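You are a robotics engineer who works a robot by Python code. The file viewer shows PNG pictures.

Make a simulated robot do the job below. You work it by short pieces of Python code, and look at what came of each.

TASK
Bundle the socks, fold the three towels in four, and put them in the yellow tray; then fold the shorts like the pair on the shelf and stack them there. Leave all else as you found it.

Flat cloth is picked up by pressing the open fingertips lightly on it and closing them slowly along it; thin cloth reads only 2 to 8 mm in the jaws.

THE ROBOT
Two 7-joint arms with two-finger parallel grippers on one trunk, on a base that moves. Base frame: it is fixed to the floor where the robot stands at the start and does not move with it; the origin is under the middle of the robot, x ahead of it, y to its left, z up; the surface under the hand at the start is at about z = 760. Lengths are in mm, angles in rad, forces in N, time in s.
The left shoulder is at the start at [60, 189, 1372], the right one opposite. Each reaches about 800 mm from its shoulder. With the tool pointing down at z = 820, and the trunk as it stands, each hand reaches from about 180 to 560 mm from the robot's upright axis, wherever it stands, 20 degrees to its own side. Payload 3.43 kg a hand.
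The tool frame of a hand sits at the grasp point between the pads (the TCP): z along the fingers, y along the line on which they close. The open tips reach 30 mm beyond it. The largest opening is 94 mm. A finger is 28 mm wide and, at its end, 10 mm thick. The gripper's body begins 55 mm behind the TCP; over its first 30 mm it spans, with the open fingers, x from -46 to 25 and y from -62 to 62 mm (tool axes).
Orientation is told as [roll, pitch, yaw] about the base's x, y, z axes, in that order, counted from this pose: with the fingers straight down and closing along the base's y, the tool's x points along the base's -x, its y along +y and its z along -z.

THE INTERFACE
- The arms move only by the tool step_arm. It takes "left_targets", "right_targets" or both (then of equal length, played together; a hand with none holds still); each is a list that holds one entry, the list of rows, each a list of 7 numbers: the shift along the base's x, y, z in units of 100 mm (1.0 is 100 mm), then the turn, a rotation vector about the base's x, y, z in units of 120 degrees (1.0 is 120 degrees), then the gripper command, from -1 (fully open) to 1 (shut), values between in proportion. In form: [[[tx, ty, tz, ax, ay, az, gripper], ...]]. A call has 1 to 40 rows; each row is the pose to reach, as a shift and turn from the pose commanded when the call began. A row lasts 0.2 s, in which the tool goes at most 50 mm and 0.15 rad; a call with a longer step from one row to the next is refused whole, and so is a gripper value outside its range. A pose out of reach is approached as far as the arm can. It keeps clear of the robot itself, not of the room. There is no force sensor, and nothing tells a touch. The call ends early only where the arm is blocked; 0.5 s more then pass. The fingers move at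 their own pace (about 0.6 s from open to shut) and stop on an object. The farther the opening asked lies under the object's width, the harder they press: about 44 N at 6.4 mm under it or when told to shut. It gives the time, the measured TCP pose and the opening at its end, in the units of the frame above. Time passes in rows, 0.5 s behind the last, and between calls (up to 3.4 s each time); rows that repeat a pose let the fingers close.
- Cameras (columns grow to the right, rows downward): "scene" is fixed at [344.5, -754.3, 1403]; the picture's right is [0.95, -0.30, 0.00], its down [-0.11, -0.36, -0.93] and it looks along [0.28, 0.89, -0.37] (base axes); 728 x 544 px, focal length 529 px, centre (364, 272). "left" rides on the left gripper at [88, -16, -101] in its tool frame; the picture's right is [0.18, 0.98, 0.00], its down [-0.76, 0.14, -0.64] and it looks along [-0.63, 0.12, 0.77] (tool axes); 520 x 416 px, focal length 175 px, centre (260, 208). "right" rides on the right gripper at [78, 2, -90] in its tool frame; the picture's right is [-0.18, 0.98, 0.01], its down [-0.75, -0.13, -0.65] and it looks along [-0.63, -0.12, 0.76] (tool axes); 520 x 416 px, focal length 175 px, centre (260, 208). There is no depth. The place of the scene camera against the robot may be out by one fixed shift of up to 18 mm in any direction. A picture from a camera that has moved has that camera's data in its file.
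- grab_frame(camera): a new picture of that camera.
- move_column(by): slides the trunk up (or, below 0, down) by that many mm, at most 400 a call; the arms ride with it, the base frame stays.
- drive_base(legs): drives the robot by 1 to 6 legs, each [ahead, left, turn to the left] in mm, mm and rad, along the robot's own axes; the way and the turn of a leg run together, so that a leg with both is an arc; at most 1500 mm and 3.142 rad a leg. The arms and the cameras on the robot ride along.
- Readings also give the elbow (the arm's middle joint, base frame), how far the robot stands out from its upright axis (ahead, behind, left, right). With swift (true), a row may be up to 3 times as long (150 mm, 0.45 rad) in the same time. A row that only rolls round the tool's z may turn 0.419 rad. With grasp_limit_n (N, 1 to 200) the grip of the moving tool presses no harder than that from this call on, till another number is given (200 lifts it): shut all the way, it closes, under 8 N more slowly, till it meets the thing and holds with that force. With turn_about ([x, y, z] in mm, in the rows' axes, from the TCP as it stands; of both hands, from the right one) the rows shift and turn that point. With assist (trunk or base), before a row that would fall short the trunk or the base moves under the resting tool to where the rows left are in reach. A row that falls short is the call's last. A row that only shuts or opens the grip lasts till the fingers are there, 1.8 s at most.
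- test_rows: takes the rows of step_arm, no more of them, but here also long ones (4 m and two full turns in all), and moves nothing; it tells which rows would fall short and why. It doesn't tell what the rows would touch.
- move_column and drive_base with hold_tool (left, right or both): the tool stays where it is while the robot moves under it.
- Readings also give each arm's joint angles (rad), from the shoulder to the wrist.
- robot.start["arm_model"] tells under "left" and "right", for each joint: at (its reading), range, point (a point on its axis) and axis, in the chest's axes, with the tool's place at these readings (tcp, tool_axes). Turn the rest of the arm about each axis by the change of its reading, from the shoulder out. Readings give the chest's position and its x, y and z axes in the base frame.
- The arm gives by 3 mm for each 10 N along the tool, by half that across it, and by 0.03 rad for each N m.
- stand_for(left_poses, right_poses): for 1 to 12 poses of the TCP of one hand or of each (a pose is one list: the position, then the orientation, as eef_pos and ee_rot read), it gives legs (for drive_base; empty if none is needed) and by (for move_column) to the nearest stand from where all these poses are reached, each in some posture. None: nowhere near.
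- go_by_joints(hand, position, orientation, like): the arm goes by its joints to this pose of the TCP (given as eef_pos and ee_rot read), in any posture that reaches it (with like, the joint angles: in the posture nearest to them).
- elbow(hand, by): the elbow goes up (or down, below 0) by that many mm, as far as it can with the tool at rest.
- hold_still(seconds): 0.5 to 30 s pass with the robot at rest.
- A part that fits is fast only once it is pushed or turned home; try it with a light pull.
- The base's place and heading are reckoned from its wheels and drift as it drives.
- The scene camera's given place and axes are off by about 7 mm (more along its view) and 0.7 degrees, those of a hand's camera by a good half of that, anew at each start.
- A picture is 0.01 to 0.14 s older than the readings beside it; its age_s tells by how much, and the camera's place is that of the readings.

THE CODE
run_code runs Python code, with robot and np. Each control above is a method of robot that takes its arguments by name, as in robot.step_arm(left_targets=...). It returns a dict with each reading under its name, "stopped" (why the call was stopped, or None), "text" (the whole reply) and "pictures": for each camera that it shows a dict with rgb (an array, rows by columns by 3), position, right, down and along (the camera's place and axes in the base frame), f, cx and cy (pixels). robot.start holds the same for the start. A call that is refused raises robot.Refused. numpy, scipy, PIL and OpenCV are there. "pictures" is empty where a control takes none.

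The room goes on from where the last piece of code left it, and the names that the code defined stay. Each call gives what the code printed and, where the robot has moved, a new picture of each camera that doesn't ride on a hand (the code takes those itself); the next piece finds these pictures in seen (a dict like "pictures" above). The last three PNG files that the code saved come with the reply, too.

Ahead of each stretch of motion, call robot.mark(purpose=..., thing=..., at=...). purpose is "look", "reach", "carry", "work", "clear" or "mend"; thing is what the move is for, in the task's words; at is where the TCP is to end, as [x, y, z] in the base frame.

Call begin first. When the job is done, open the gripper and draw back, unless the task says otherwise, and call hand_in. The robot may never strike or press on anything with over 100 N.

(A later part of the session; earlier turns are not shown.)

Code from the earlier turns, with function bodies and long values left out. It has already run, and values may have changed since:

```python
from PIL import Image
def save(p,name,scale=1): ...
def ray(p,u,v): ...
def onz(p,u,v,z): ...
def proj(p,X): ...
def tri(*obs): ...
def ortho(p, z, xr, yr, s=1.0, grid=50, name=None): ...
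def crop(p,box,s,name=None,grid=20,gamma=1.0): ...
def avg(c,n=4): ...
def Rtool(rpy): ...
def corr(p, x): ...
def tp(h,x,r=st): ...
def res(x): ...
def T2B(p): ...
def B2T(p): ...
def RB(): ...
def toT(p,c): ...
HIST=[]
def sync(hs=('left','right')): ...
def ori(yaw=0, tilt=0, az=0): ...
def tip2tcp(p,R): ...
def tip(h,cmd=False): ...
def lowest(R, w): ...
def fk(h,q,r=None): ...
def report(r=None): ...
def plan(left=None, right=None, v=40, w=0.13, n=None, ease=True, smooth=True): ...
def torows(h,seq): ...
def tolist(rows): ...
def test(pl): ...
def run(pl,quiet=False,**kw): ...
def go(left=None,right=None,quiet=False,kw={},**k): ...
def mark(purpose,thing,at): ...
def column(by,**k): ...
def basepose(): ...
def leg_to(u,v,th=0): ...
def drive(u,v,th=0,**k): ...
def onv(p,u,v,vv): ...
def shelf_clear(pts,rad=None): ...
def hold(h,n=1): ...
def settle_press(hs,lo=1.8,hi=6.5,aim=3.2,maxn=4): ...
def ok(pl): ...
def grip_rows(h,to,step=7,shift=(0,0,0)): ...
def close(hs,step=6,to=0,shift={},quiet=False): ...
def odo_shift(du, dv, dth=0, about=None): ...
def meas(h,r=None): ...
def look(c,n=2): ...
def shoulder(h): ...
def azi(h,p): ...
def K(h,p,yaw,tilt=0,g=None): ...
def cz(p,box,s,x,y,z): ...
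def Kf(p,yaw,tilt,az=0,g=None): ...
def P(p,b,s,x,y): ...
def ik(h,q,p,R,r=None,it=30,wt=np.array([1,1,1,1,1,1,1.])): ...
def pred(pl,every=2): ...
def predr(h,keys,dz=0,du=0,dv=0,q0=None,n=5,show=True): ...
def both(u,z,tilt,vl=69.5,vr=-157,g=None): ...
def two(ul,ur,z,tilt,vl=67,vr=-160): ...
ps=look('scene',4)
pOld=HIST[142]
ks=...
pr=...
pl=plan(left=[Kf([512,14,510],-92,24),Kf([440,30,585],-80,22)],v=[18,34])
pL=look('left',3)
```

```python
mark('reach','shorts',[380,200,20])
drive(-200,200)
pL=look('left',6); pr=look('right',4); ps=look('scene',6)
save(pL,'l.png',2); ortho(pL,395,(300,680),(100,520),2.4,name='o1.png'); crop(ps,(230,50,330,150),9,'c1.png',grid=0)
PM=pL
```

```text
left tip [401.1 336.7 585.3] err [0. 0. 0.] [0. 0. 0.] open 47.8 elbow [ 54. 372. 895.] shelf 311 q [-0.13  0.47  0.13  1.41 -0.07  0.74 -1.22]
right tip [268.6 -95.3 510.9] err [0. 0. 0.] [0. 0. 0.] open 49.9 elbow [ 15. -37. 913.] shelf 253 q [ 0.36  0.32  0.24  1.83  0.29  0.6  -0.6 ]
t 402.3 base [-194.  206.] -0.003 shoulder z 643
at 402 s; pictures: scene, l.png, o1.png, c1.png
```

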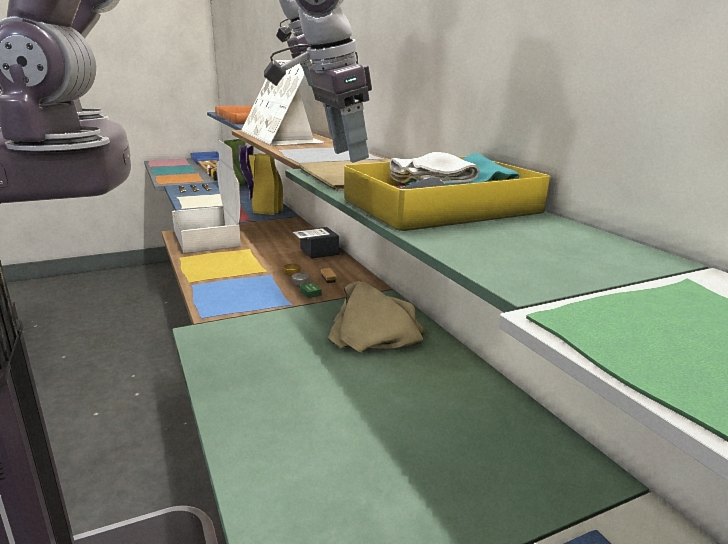

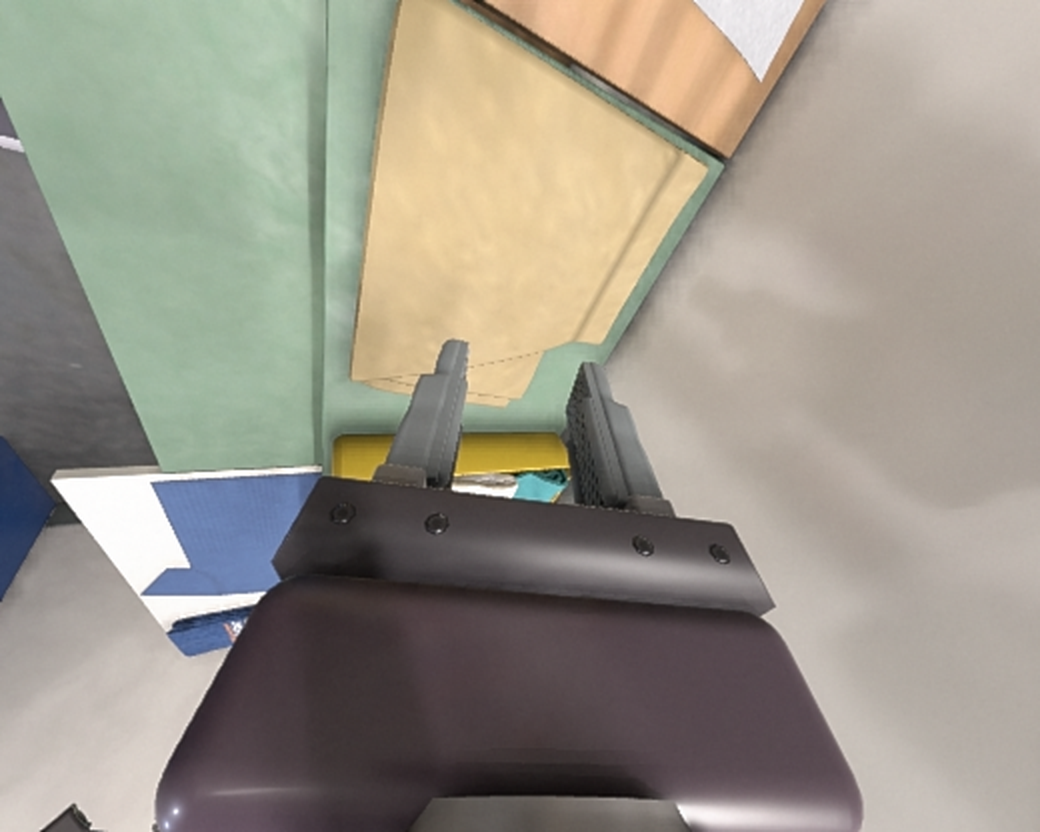

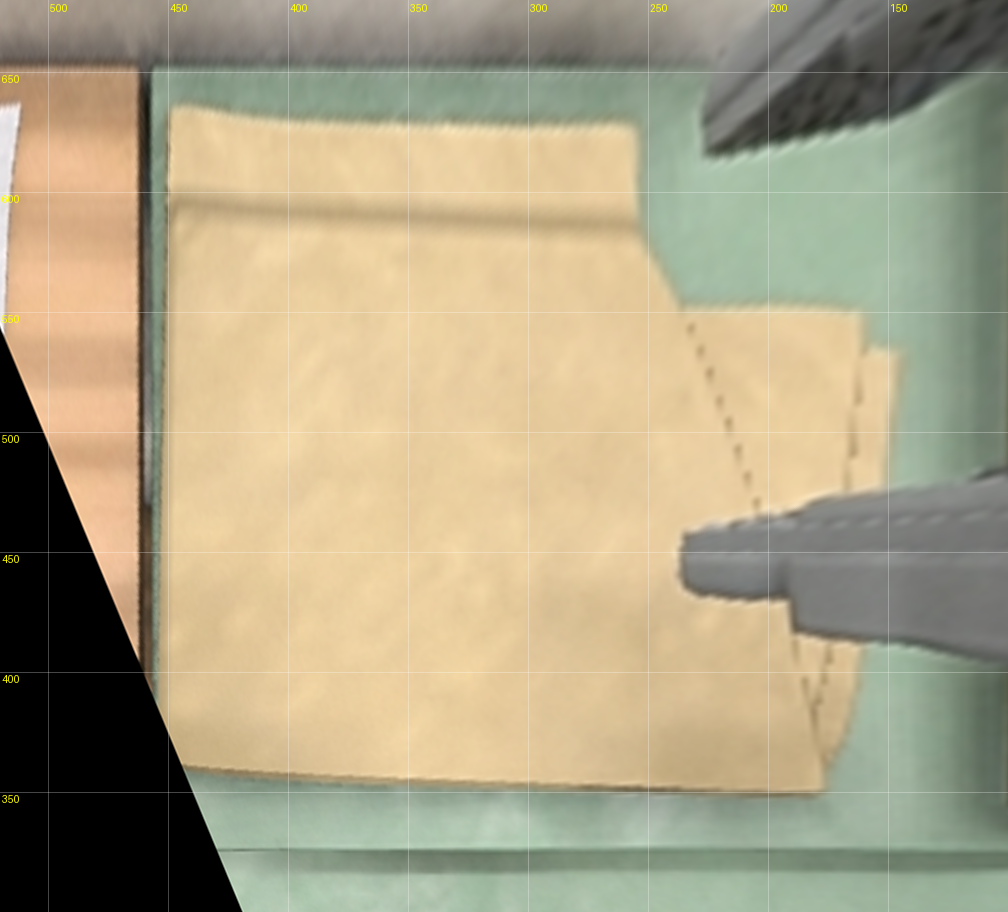

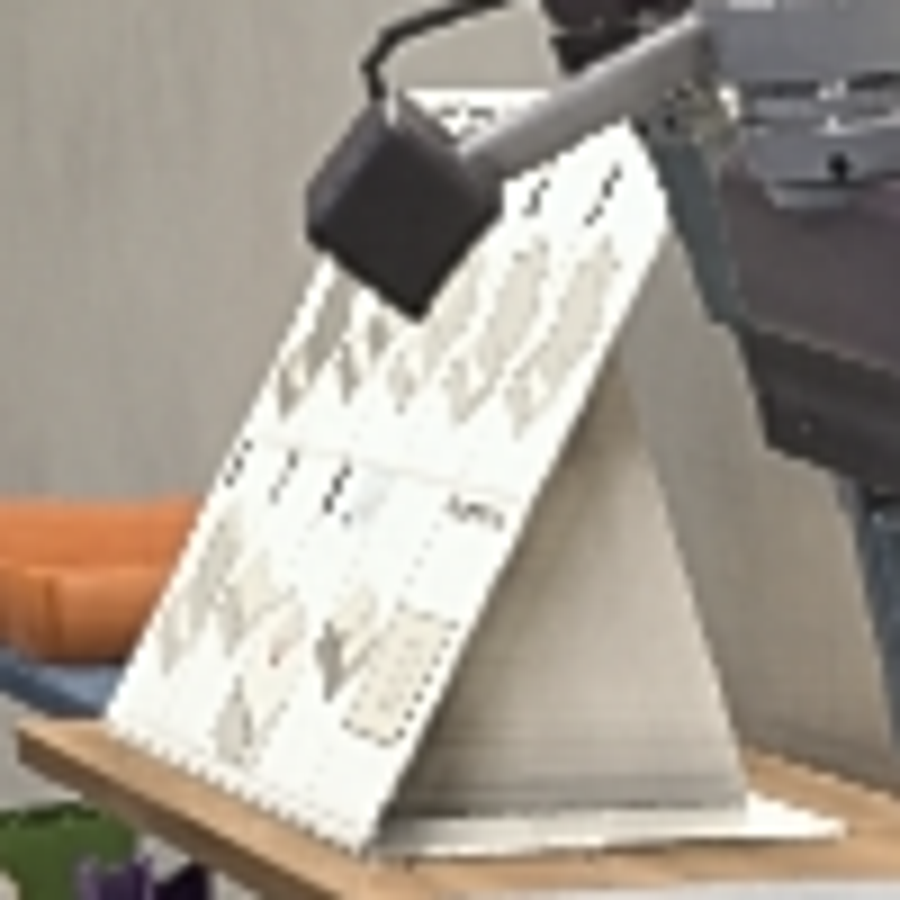

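```python
pl=plan(left=[K('left',[320,335,580],-40,22,44),K('left',[252,335,560],0,22,40)],right=[K('right',[260,10,535],0,18,44),K('right',[250,100,555],0,22,40)],v=40,w=0.14)
pred(pl)
if ok(pl):
    run(pl,quiet=True)
    column(-360)
    pL=look('left',6); pr=look('right',6); ps=look('scene',6); save(pL,'l.png',2); save(pr,'r.png',2)
    crop(ps,(320,270,440,360),8,'c1.png',grid=10,gamma=0.8)
```

```text
left shelf [310, 310, 310, 309, 310, 310, 310, 310, 310, 310, 309, 309] res 0 j6 [0.73, 0.68, 0.62, 0.56, 0.51, 0.45] q end [-0.16  0.    0.31  2.   -0.01  0.44  0.17]
right shelf [253, 258, 263, 268, 273, 278, 282, 287, 291, 295, 299, 300] res 0 j6 [0.58, 0.51, 0.45, 0.42, 0.41, 0.39] q end [-0.21  0.07  0.23  2.06  0.01  0.39  0.19]
12 rows: every row is in reach
left tip [251.8 330.5 200.7] err [0. 0. 0.] [0. 0. 0.] open 39.8 elbow [-57. 379. 584.] shelf 88 q [-0.15  0.    0.31  2.01  0.01  0.44  0.14]
right tip [249.9  96.8 195.1] err [0. 0. 0.] [0. 0. 0.] open 40.0 elbow [-49.  33. 583.] shelf 90 q [-0.22  0.05  0.26  2.04 -0.01  0.4   0.22]
t 410.6 base [-194.  206.] -0.003 shoulder z 284
at 411 s; pictures: scene, l.png, r.png, c1.png
```

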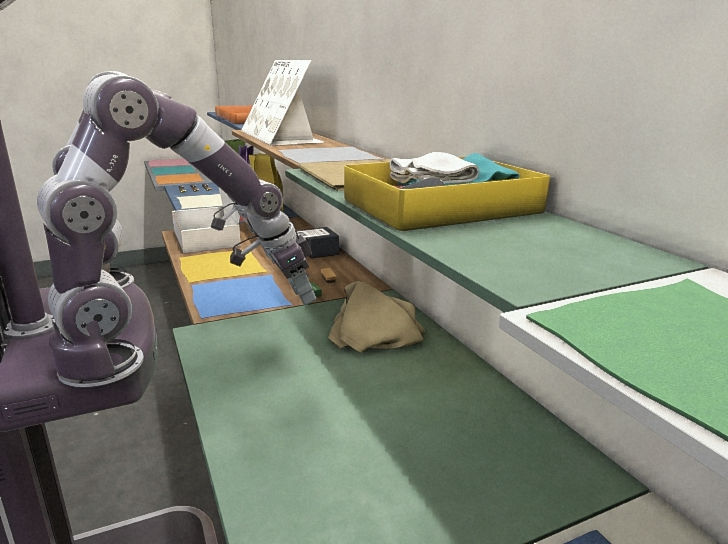

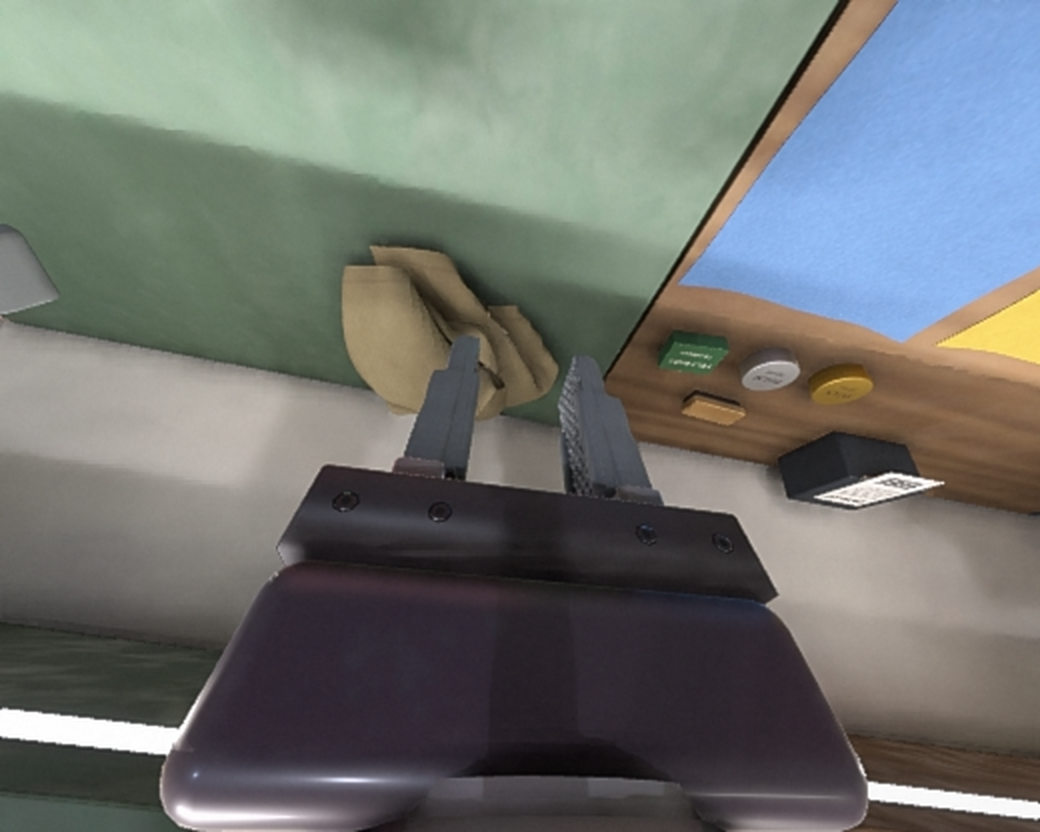

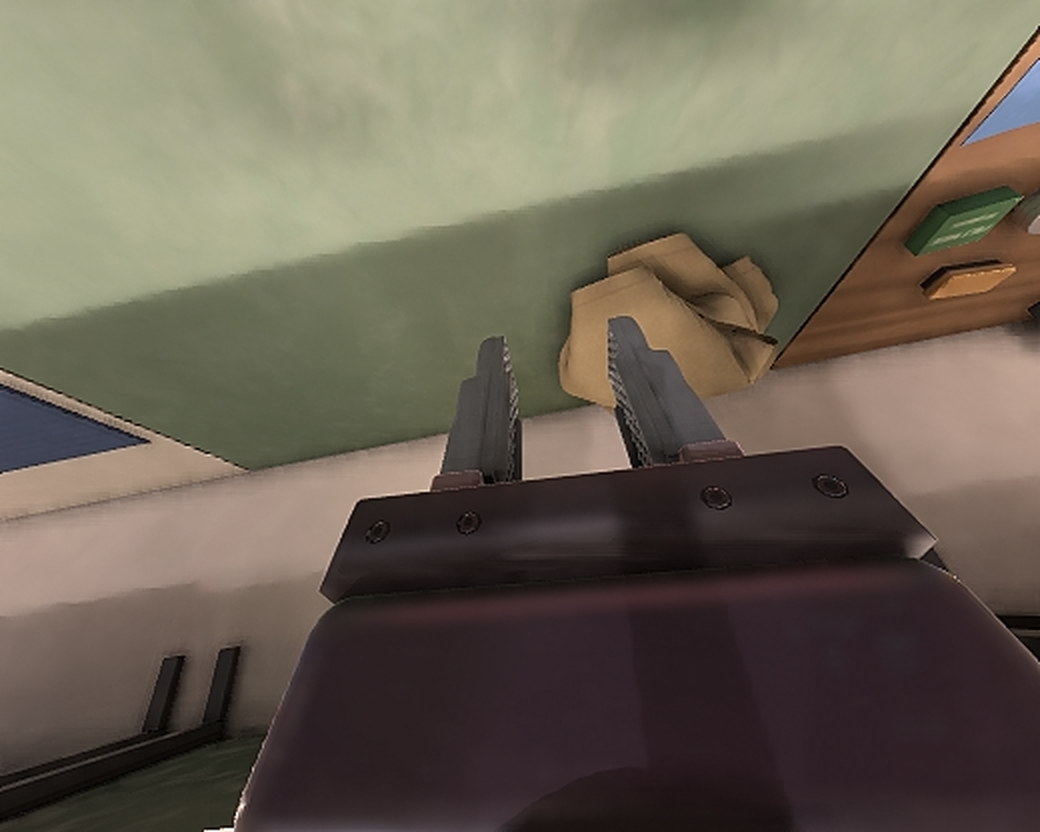

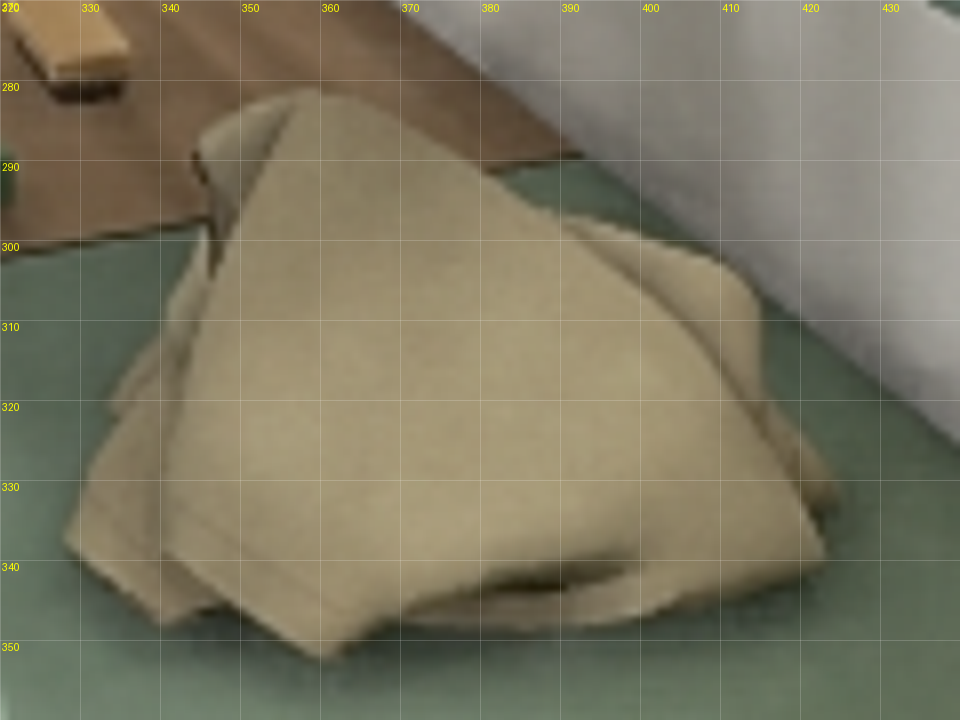

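```python
def rot180(im): return im.transpose(Image.ROTATE_180)
bL=(160,110,290,220); bR=(270,105,400,215)
rot180(crop(pL,bL,8,grid=0,gamma=0.75)).save('c1.png'); rot180(crop(pr,bR,8,grid=0,gamma=0.75)).save('c2.png')
H0L,H0R,H0S=pL,pr,ps
# earlier pictures that show the heap
c=np.array([480,260,40.])
for i,p in enumerate(HIST):
    if p['rgb'].shape[1]==520:
        w=(c-p['position'])@p['along']; uv=proj(p,c)
        if w>0 and 0<uv[0]<520 and 0<uv[1]<235 and np.linalg.norm(c-p['position'])<480: print(i,p['position'].round(),uv.round(),round(w))
```

```text
35 [237. 413. 231.] [395. 226.] 272
129 [105. 302. 267.] [428. 224.] 317
131 [105. 302. 267.] [428. 224.] 317
134 [105. 301. 267.] [428. 224.] 317
145 [131.  98. 313.] [306. 188.] 453
147 [131.  98. 313.] [306. 188.] 453
150 [325.  83. 116.] [413. 214.] 186
200 [125. 323. 294.] [226. 183.] 429
201 [131.  85. 286.] [340. 173.] 413
at 411 s; pictures: c1.png, c2.png
```

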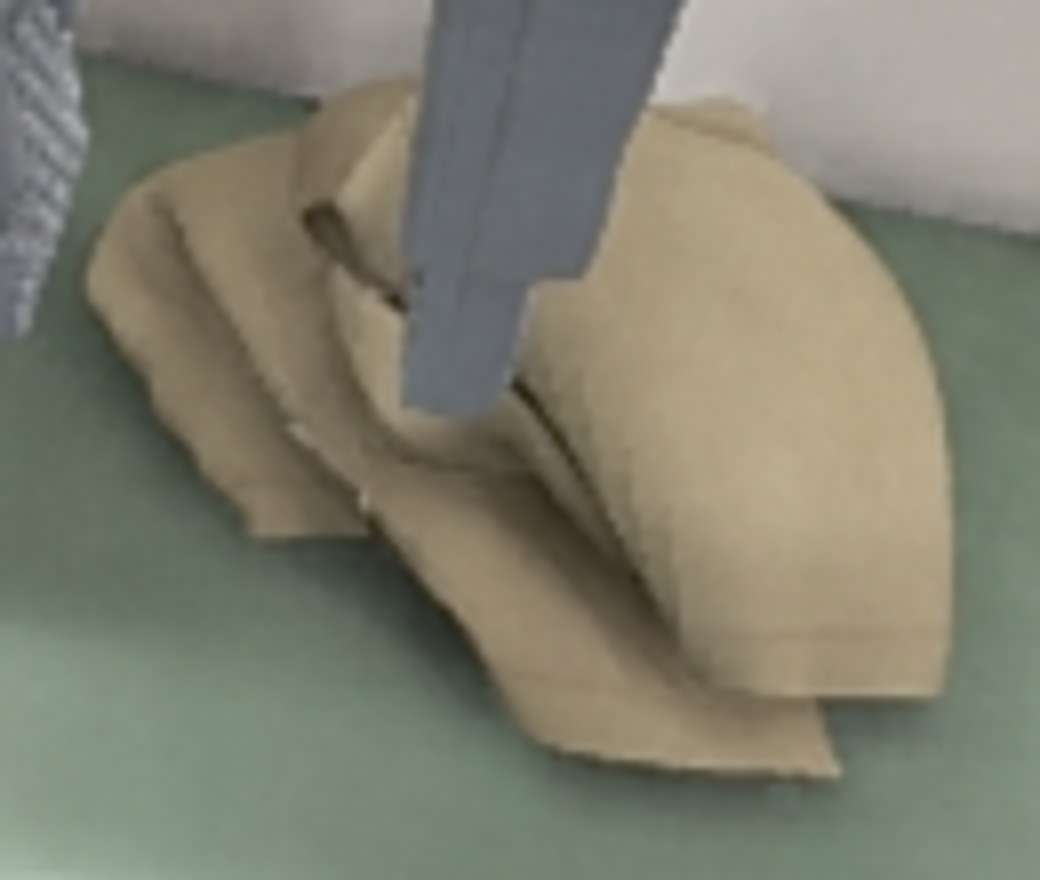

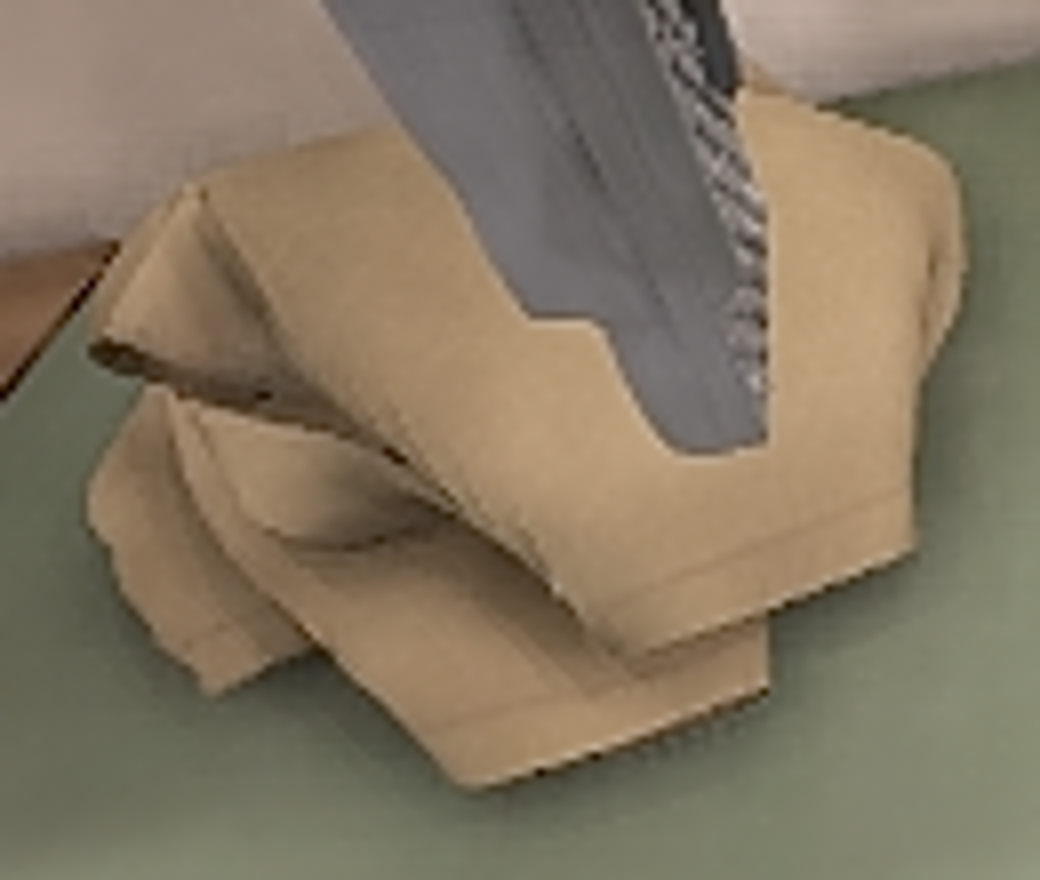

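```python
p=HIST[35]; crop(p,(290,100,520,300),4.5,'c1.png',grid=0,gamma=0.8)
p=HIST[134]; crop(p,(330,140,520,290),5.5,'c2.png',grid=0,gamma=0.8)
p=HIST[150]; crop(p,(270,20,520,320),3.5,'c3.png',grid=0,gamma=0.6)
```

```text
at 411 s; pictures: c1.png, c2.png, c3.png
```

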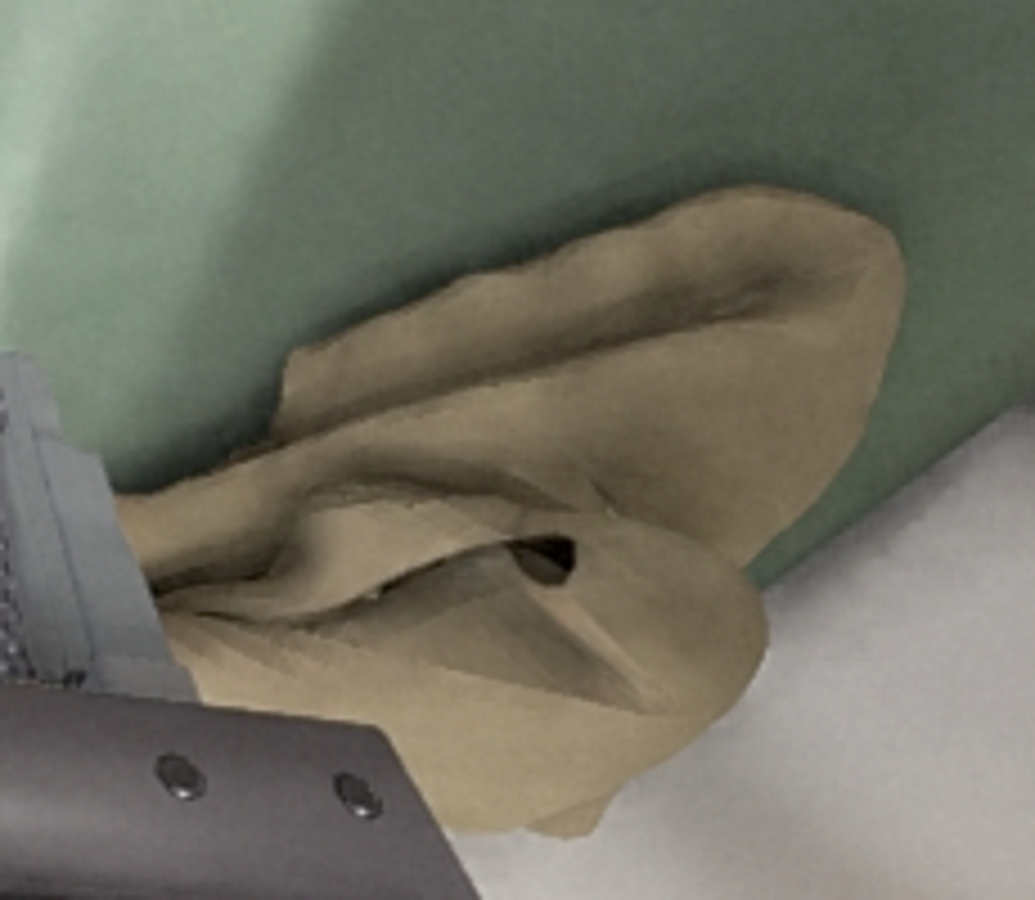

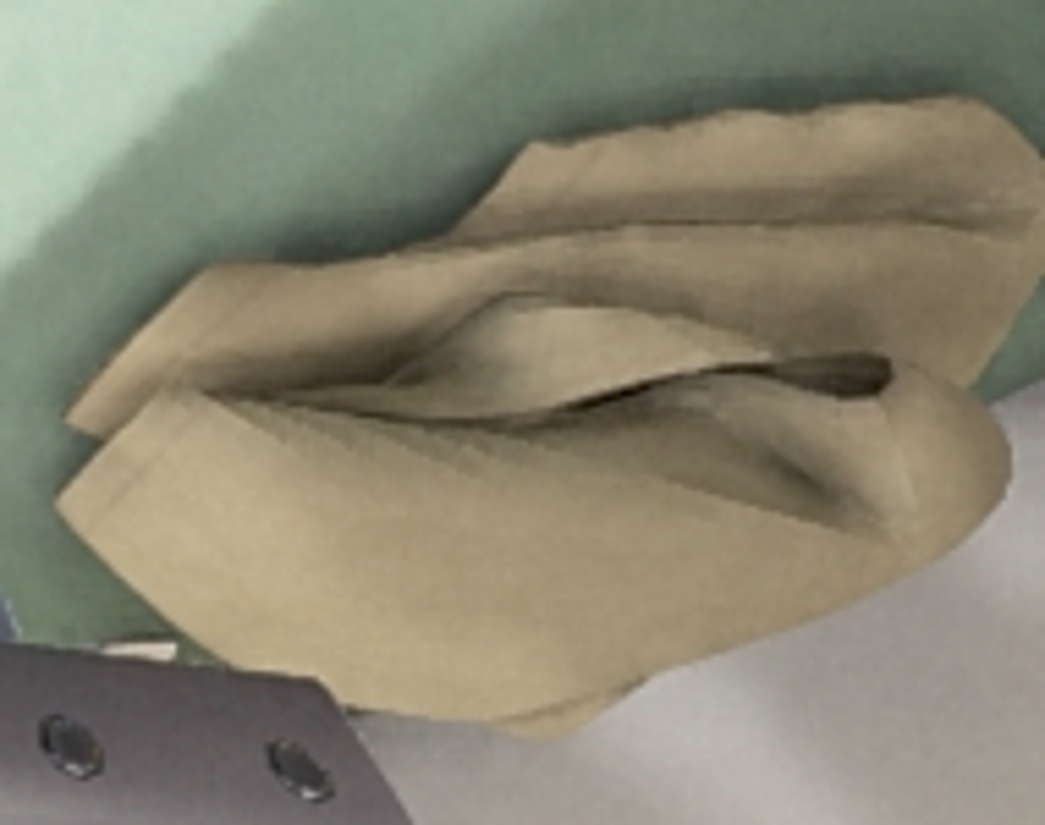

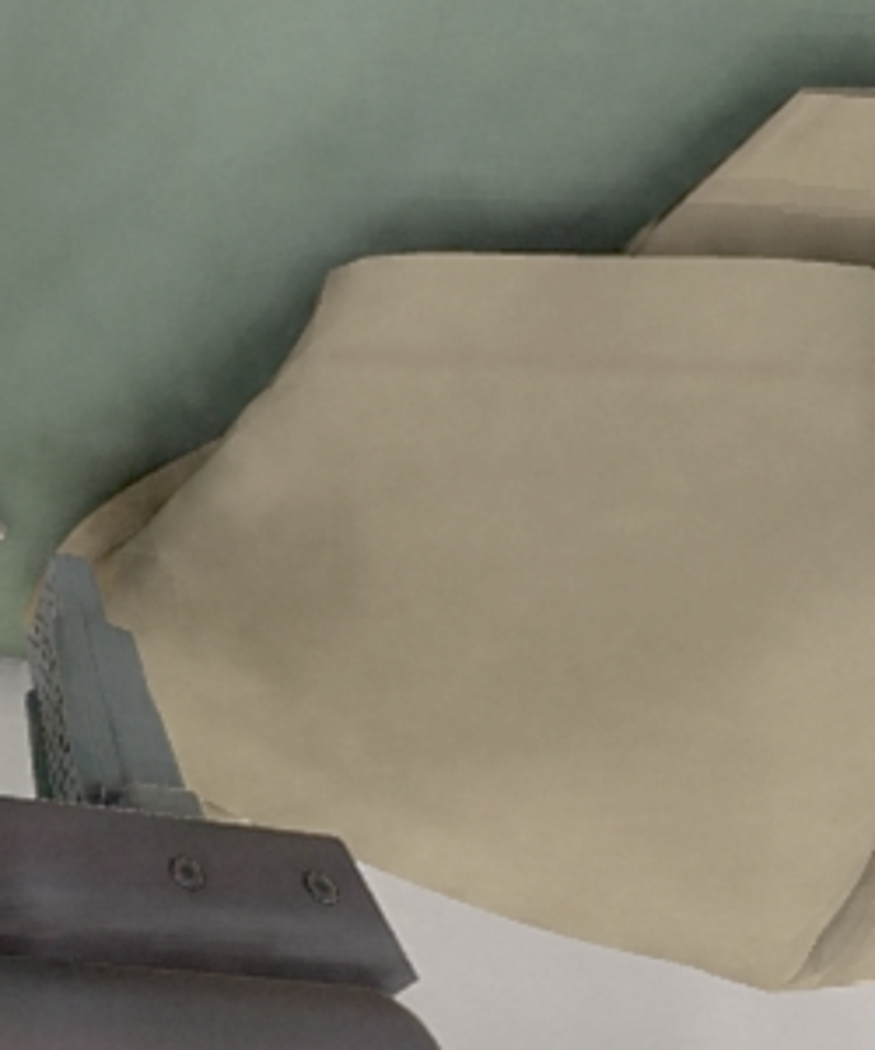

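```python
def R8(p,b,x,y,s=8): return (p,b[2]-x/s,b[3]-y/s)
bS=(320,270,440,360)
print('hem1 right',tri(R8(pL,bL,942,695),R8(pr,bR,915,550),P(ps,bS,8,325,660)))
print('hem1 left',tri(R8(pL,bL,735,695),R8(pr,bR,630,660),P(ps,bS,8,165,555)))
print('hem2 right',tri(R8(pL,bL,842,777),R8(pr,bR,770,690),P(ps,bS,8,160,625)))
print('hem2 left',tri(R8(pL,bL,535,742),R8(pr,bR,465,790),P(ps,bS,8,65,540)))
print('hem3',tri(R8(pL,bL,250,540),R8(pr,bR,212,697),P(ps,bS,8,110,410)))
print('hole',tri(R8(pL,bL,305,212),R8(pr,bR,90,348),P(ps,bS,8,195,152)))
print('back right',cz(ps,bS,8,825,555,5),cz(ps,bS,8,840,495,5))
ortho(pL,8,(330,660),(100,460),2.5,name='o1.png'); ortho(pr,8,(330,660),(100,460),2.5,name='o2.png')
```

```text
hem1 right (array([396.1, 139.8,   3. ]), [0.8, 1.0, 0.4])
hem1 left (array([369.8, 203.3,  15. ]), [1.4, 2.4, 1.9])
hem2 right (array([358.9, 174.8,   6.8]), [1.4, 1.8, 2.4])
hem2 left (array([355.5, 247.4,   0.3]), [0.9, 1.6, 1.9])
hem3 (array([400.7, 324.3,   0.5]), [1.0, 1.9, 1.2])
hole (array([432.7, 326.2,  89.8]), [1.5, 2.3, 1.0])
back right [565.6 134.1   5. ] [590.8 167.1   5. ]
at 411 s; pictures: o1.png, o2.png
```

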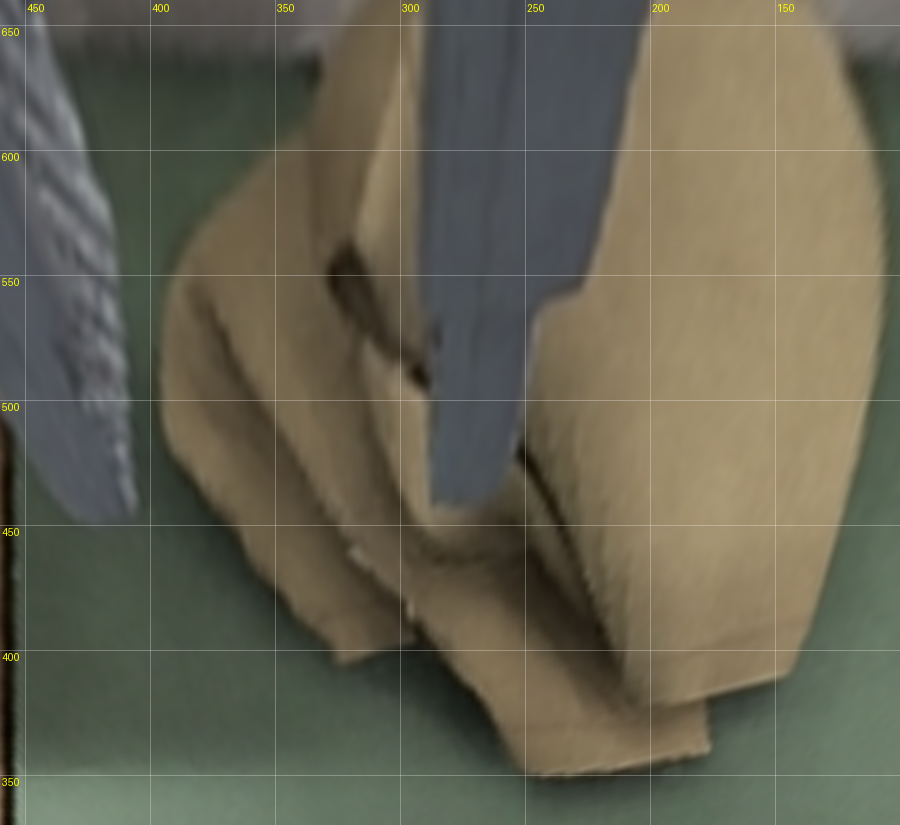

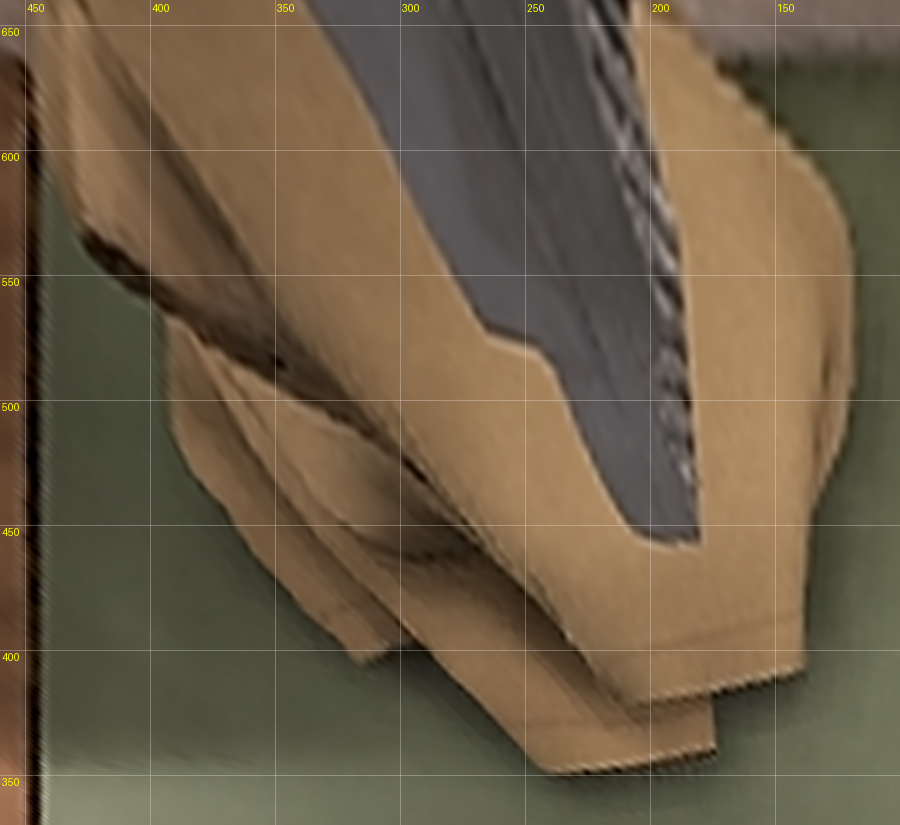

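```python
mark('reach','shorts',[405,320,6])
pl=plan(left=[K('left',[320,328,110],0,24,40),K('left',[368,324,52],0,25,40)],right=[K('right',[318,130,110],0,24,40),K('right',[366,146,52],0,25,40)],v=[36,24])
pred(pl)
if ok(pl):
    run(pl)
    pL=look('left',4); pr=look('right',4)
    rot180(crop(pL,(0,0,520,280),2,grid=0,gamma=0.65)).save('l.png'); rot180(crop(pr,(0,0,520,280),2,grid=0,gamma=0.65)).save('r.png')
```

```text
left shelf [78, 70, 67, 64, 62, 59, 57, 56] res 0 j6 [0.4, 0.25, 0.17, 0.14] q end [-0.13  0.56  0.41  1.61  0.    0.13  0.13]
right shelf [82, 75, 70, 67, 64, 61, 59, 58] res 0 j6 [0.36, 0.24, 0.17, 0.14] q end [-0.26  0.63  0.34  1.6   0.    0.14  0.26]
8 rows: every row is in reach
left tip [368.7 323.9  51.9] err [ 0.7 -0.3 -0.1] [0.005 0.001 0.001] open 39.8 elbow [ 96. 360. 482.] shelf 57 q [-0.14  0.55  0.42  1.61 -0.05  0.13  0.19]
right tip [366.1 145.8  50.6] err [ 0.1 -0.3 -1.4] [ 0.001 -0.002  0.001] open 40.0 elbow [ 99.  76. 475.] shelf 59 q [-0.26  0.62  0.35  1.61 -0.01  0.13  0.27]
t 412.6 base [-194.  206.] -0.003 shoulder z 284
at 413 s; pictures: scene, l.png, r.png
```

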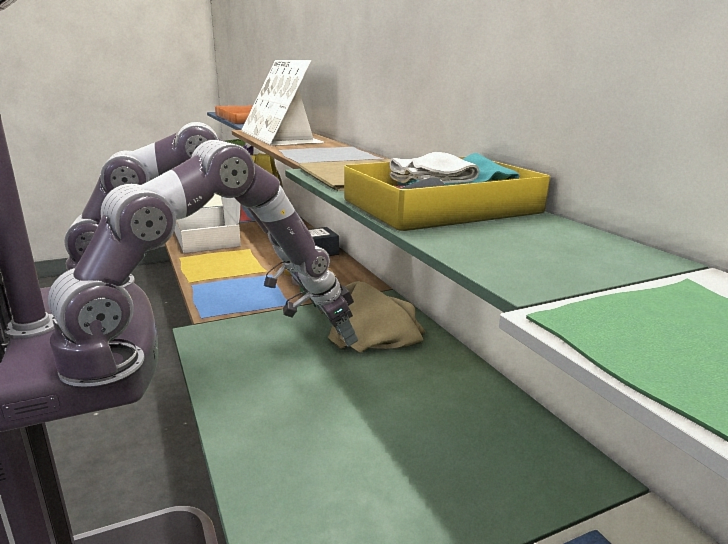

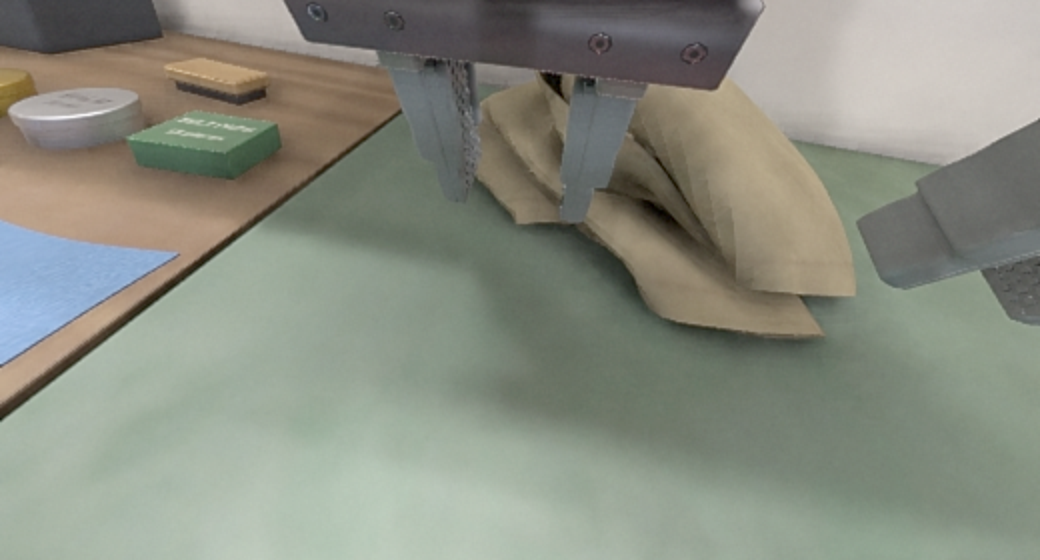

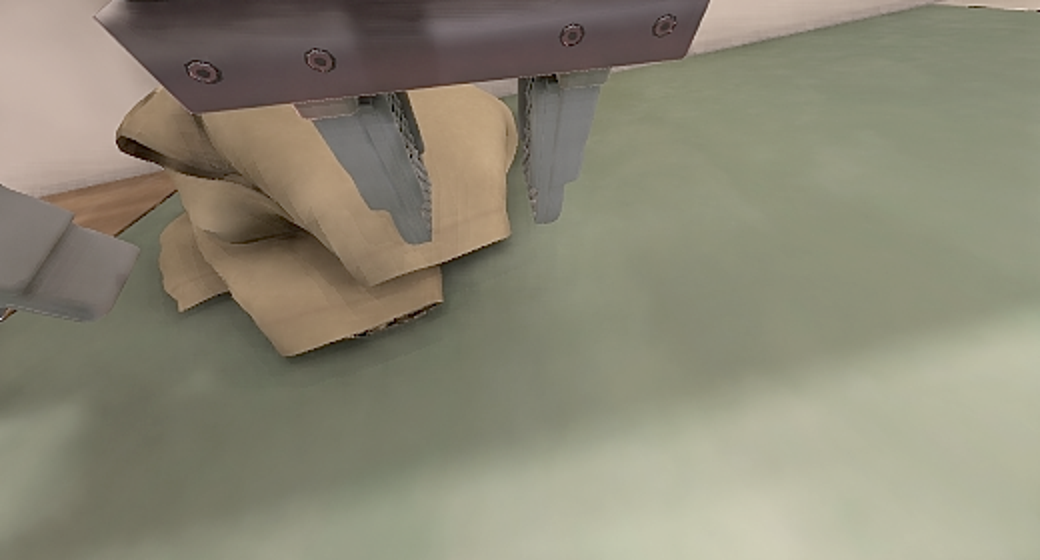

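```python
pL=look('left',8); pr=look('right',8)
rot180(crop(pL,(80,90,300,260),4.7,grid=0,gamma=0.6)).save('c1.png'); rot180(crop(pr,(250,85,470,255),4.7,grid=0,gamma=0.6)).save('c2.png')
ortho(pL,3,(330,500),(120,400),3.6,grid=20,name='o1.png')
```

```text
at 413 s; pictures: c1.png, c2.png, o1.png
```

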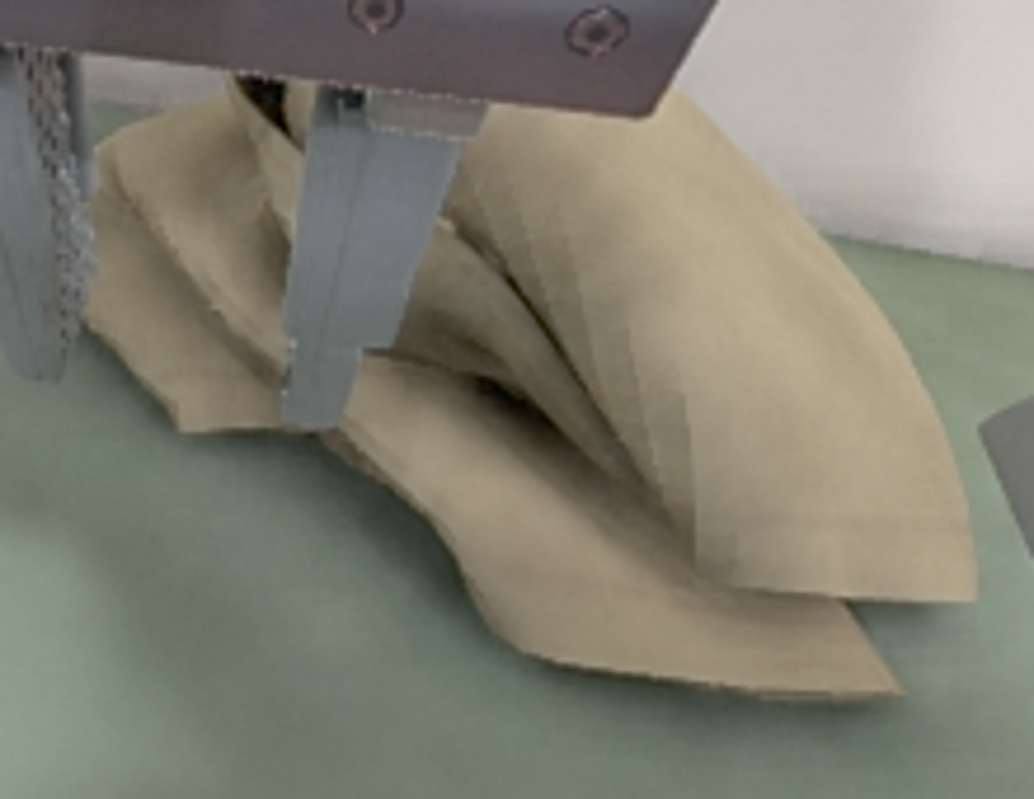

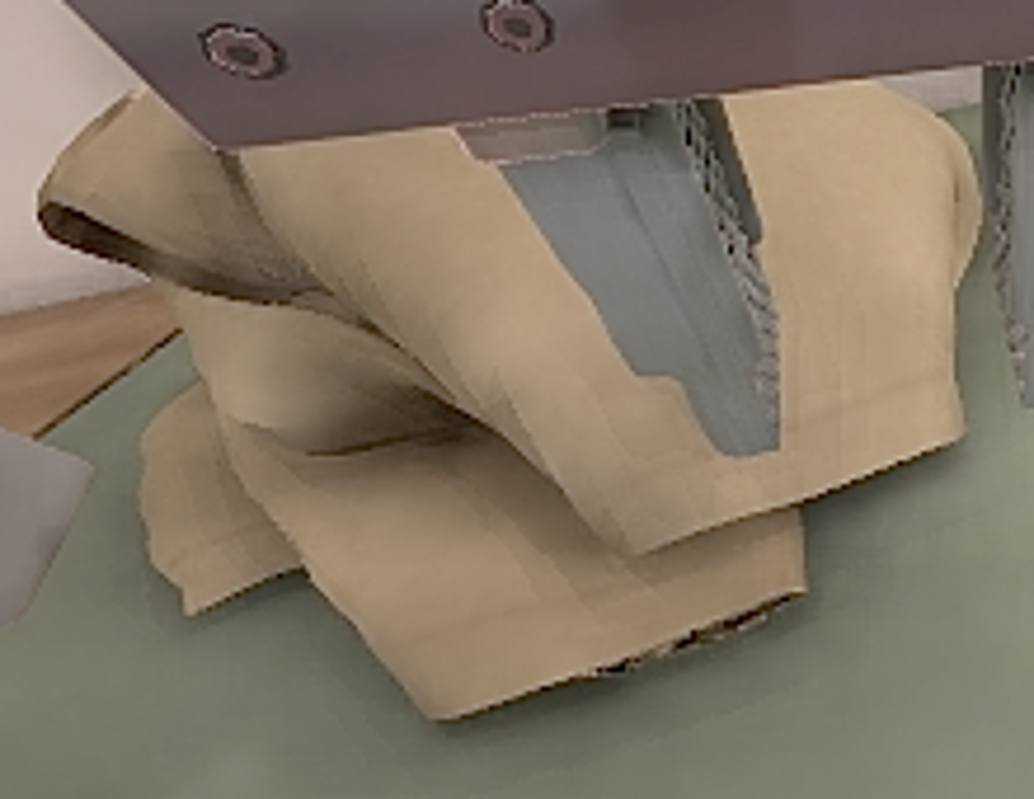

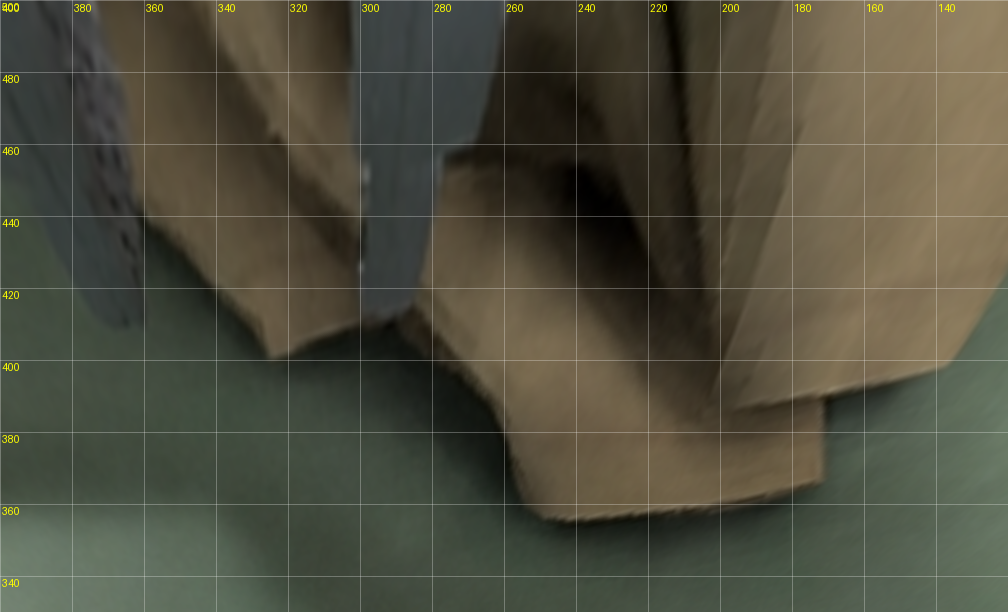

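```python
pl=plan(left=[K('left',[402,325,28],0,25,34),K('left',[418,323,4.5],0,25,34)],right=[K('right',[402,148,34],0,25,34),K('right',[416,150,4.5],0,25,34)],v=[16,9])
pred(pl)
if ok(pl):
    run(pl,quiet=True)
    settle_press(['left','right'])
    close(['left','right'],shift={'left':(0,-8,-0.5),'right':(0,8,-0.5)})
    pL=look('left',3); pr=look('right',3)
    rot180(crop(pL,(140,80,380,260),4,grid=0,gamma=0.6)).save('l.png'); rot180(crop(pr,(160,80,400,260),4,grid=0,gamma=0.6)).save('r.png')
```

```text
left shelf [53, 48, 44, 42, 42, 41, 42, 43] res 0 j6 [0.14, 0.17, 0.18, 0.18] q end [-0.12  0.81  0.36  1.36 -0.    0.18  0.12]
right shelf [54, 48, 43, 42, 43, 43, 45, 46] res 0 j6 [0.15, 0.2, 0.2, 0.2] q end [-0.24  0.88  0.29  1.35  0.    0.19  0.24]
8 rows: every row is in reach
pressed: {'left': (np.float64(8.9), np.float64(4.4)), 'right': (np.float64(9.0), np.float64(4.4))}
left tip [417.8 317.5   8.3] err [-0.2  2.2  4.3] [ 0.012 -0.001  0.001] open 4.4 elbow [132. 353. 428.] shelf 43 q [-0.14  0.8   0.36  1.36 -0.11  0.19  0.24]
right tip [416.6 158.4   8.2] err [0.3 0.3 4. ] [ 0.005 -0.013 -0.   ] open 6.8 elbow [133.  86. 420.] shelf 48 q [-0.26  0.87  0.29  1.35 -0.03  0.18  0.29]
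t 416.0 base [-194.  206.] -0.003 shoulder z 284
at 416 s; pictures: scene, l.png, r.png
```

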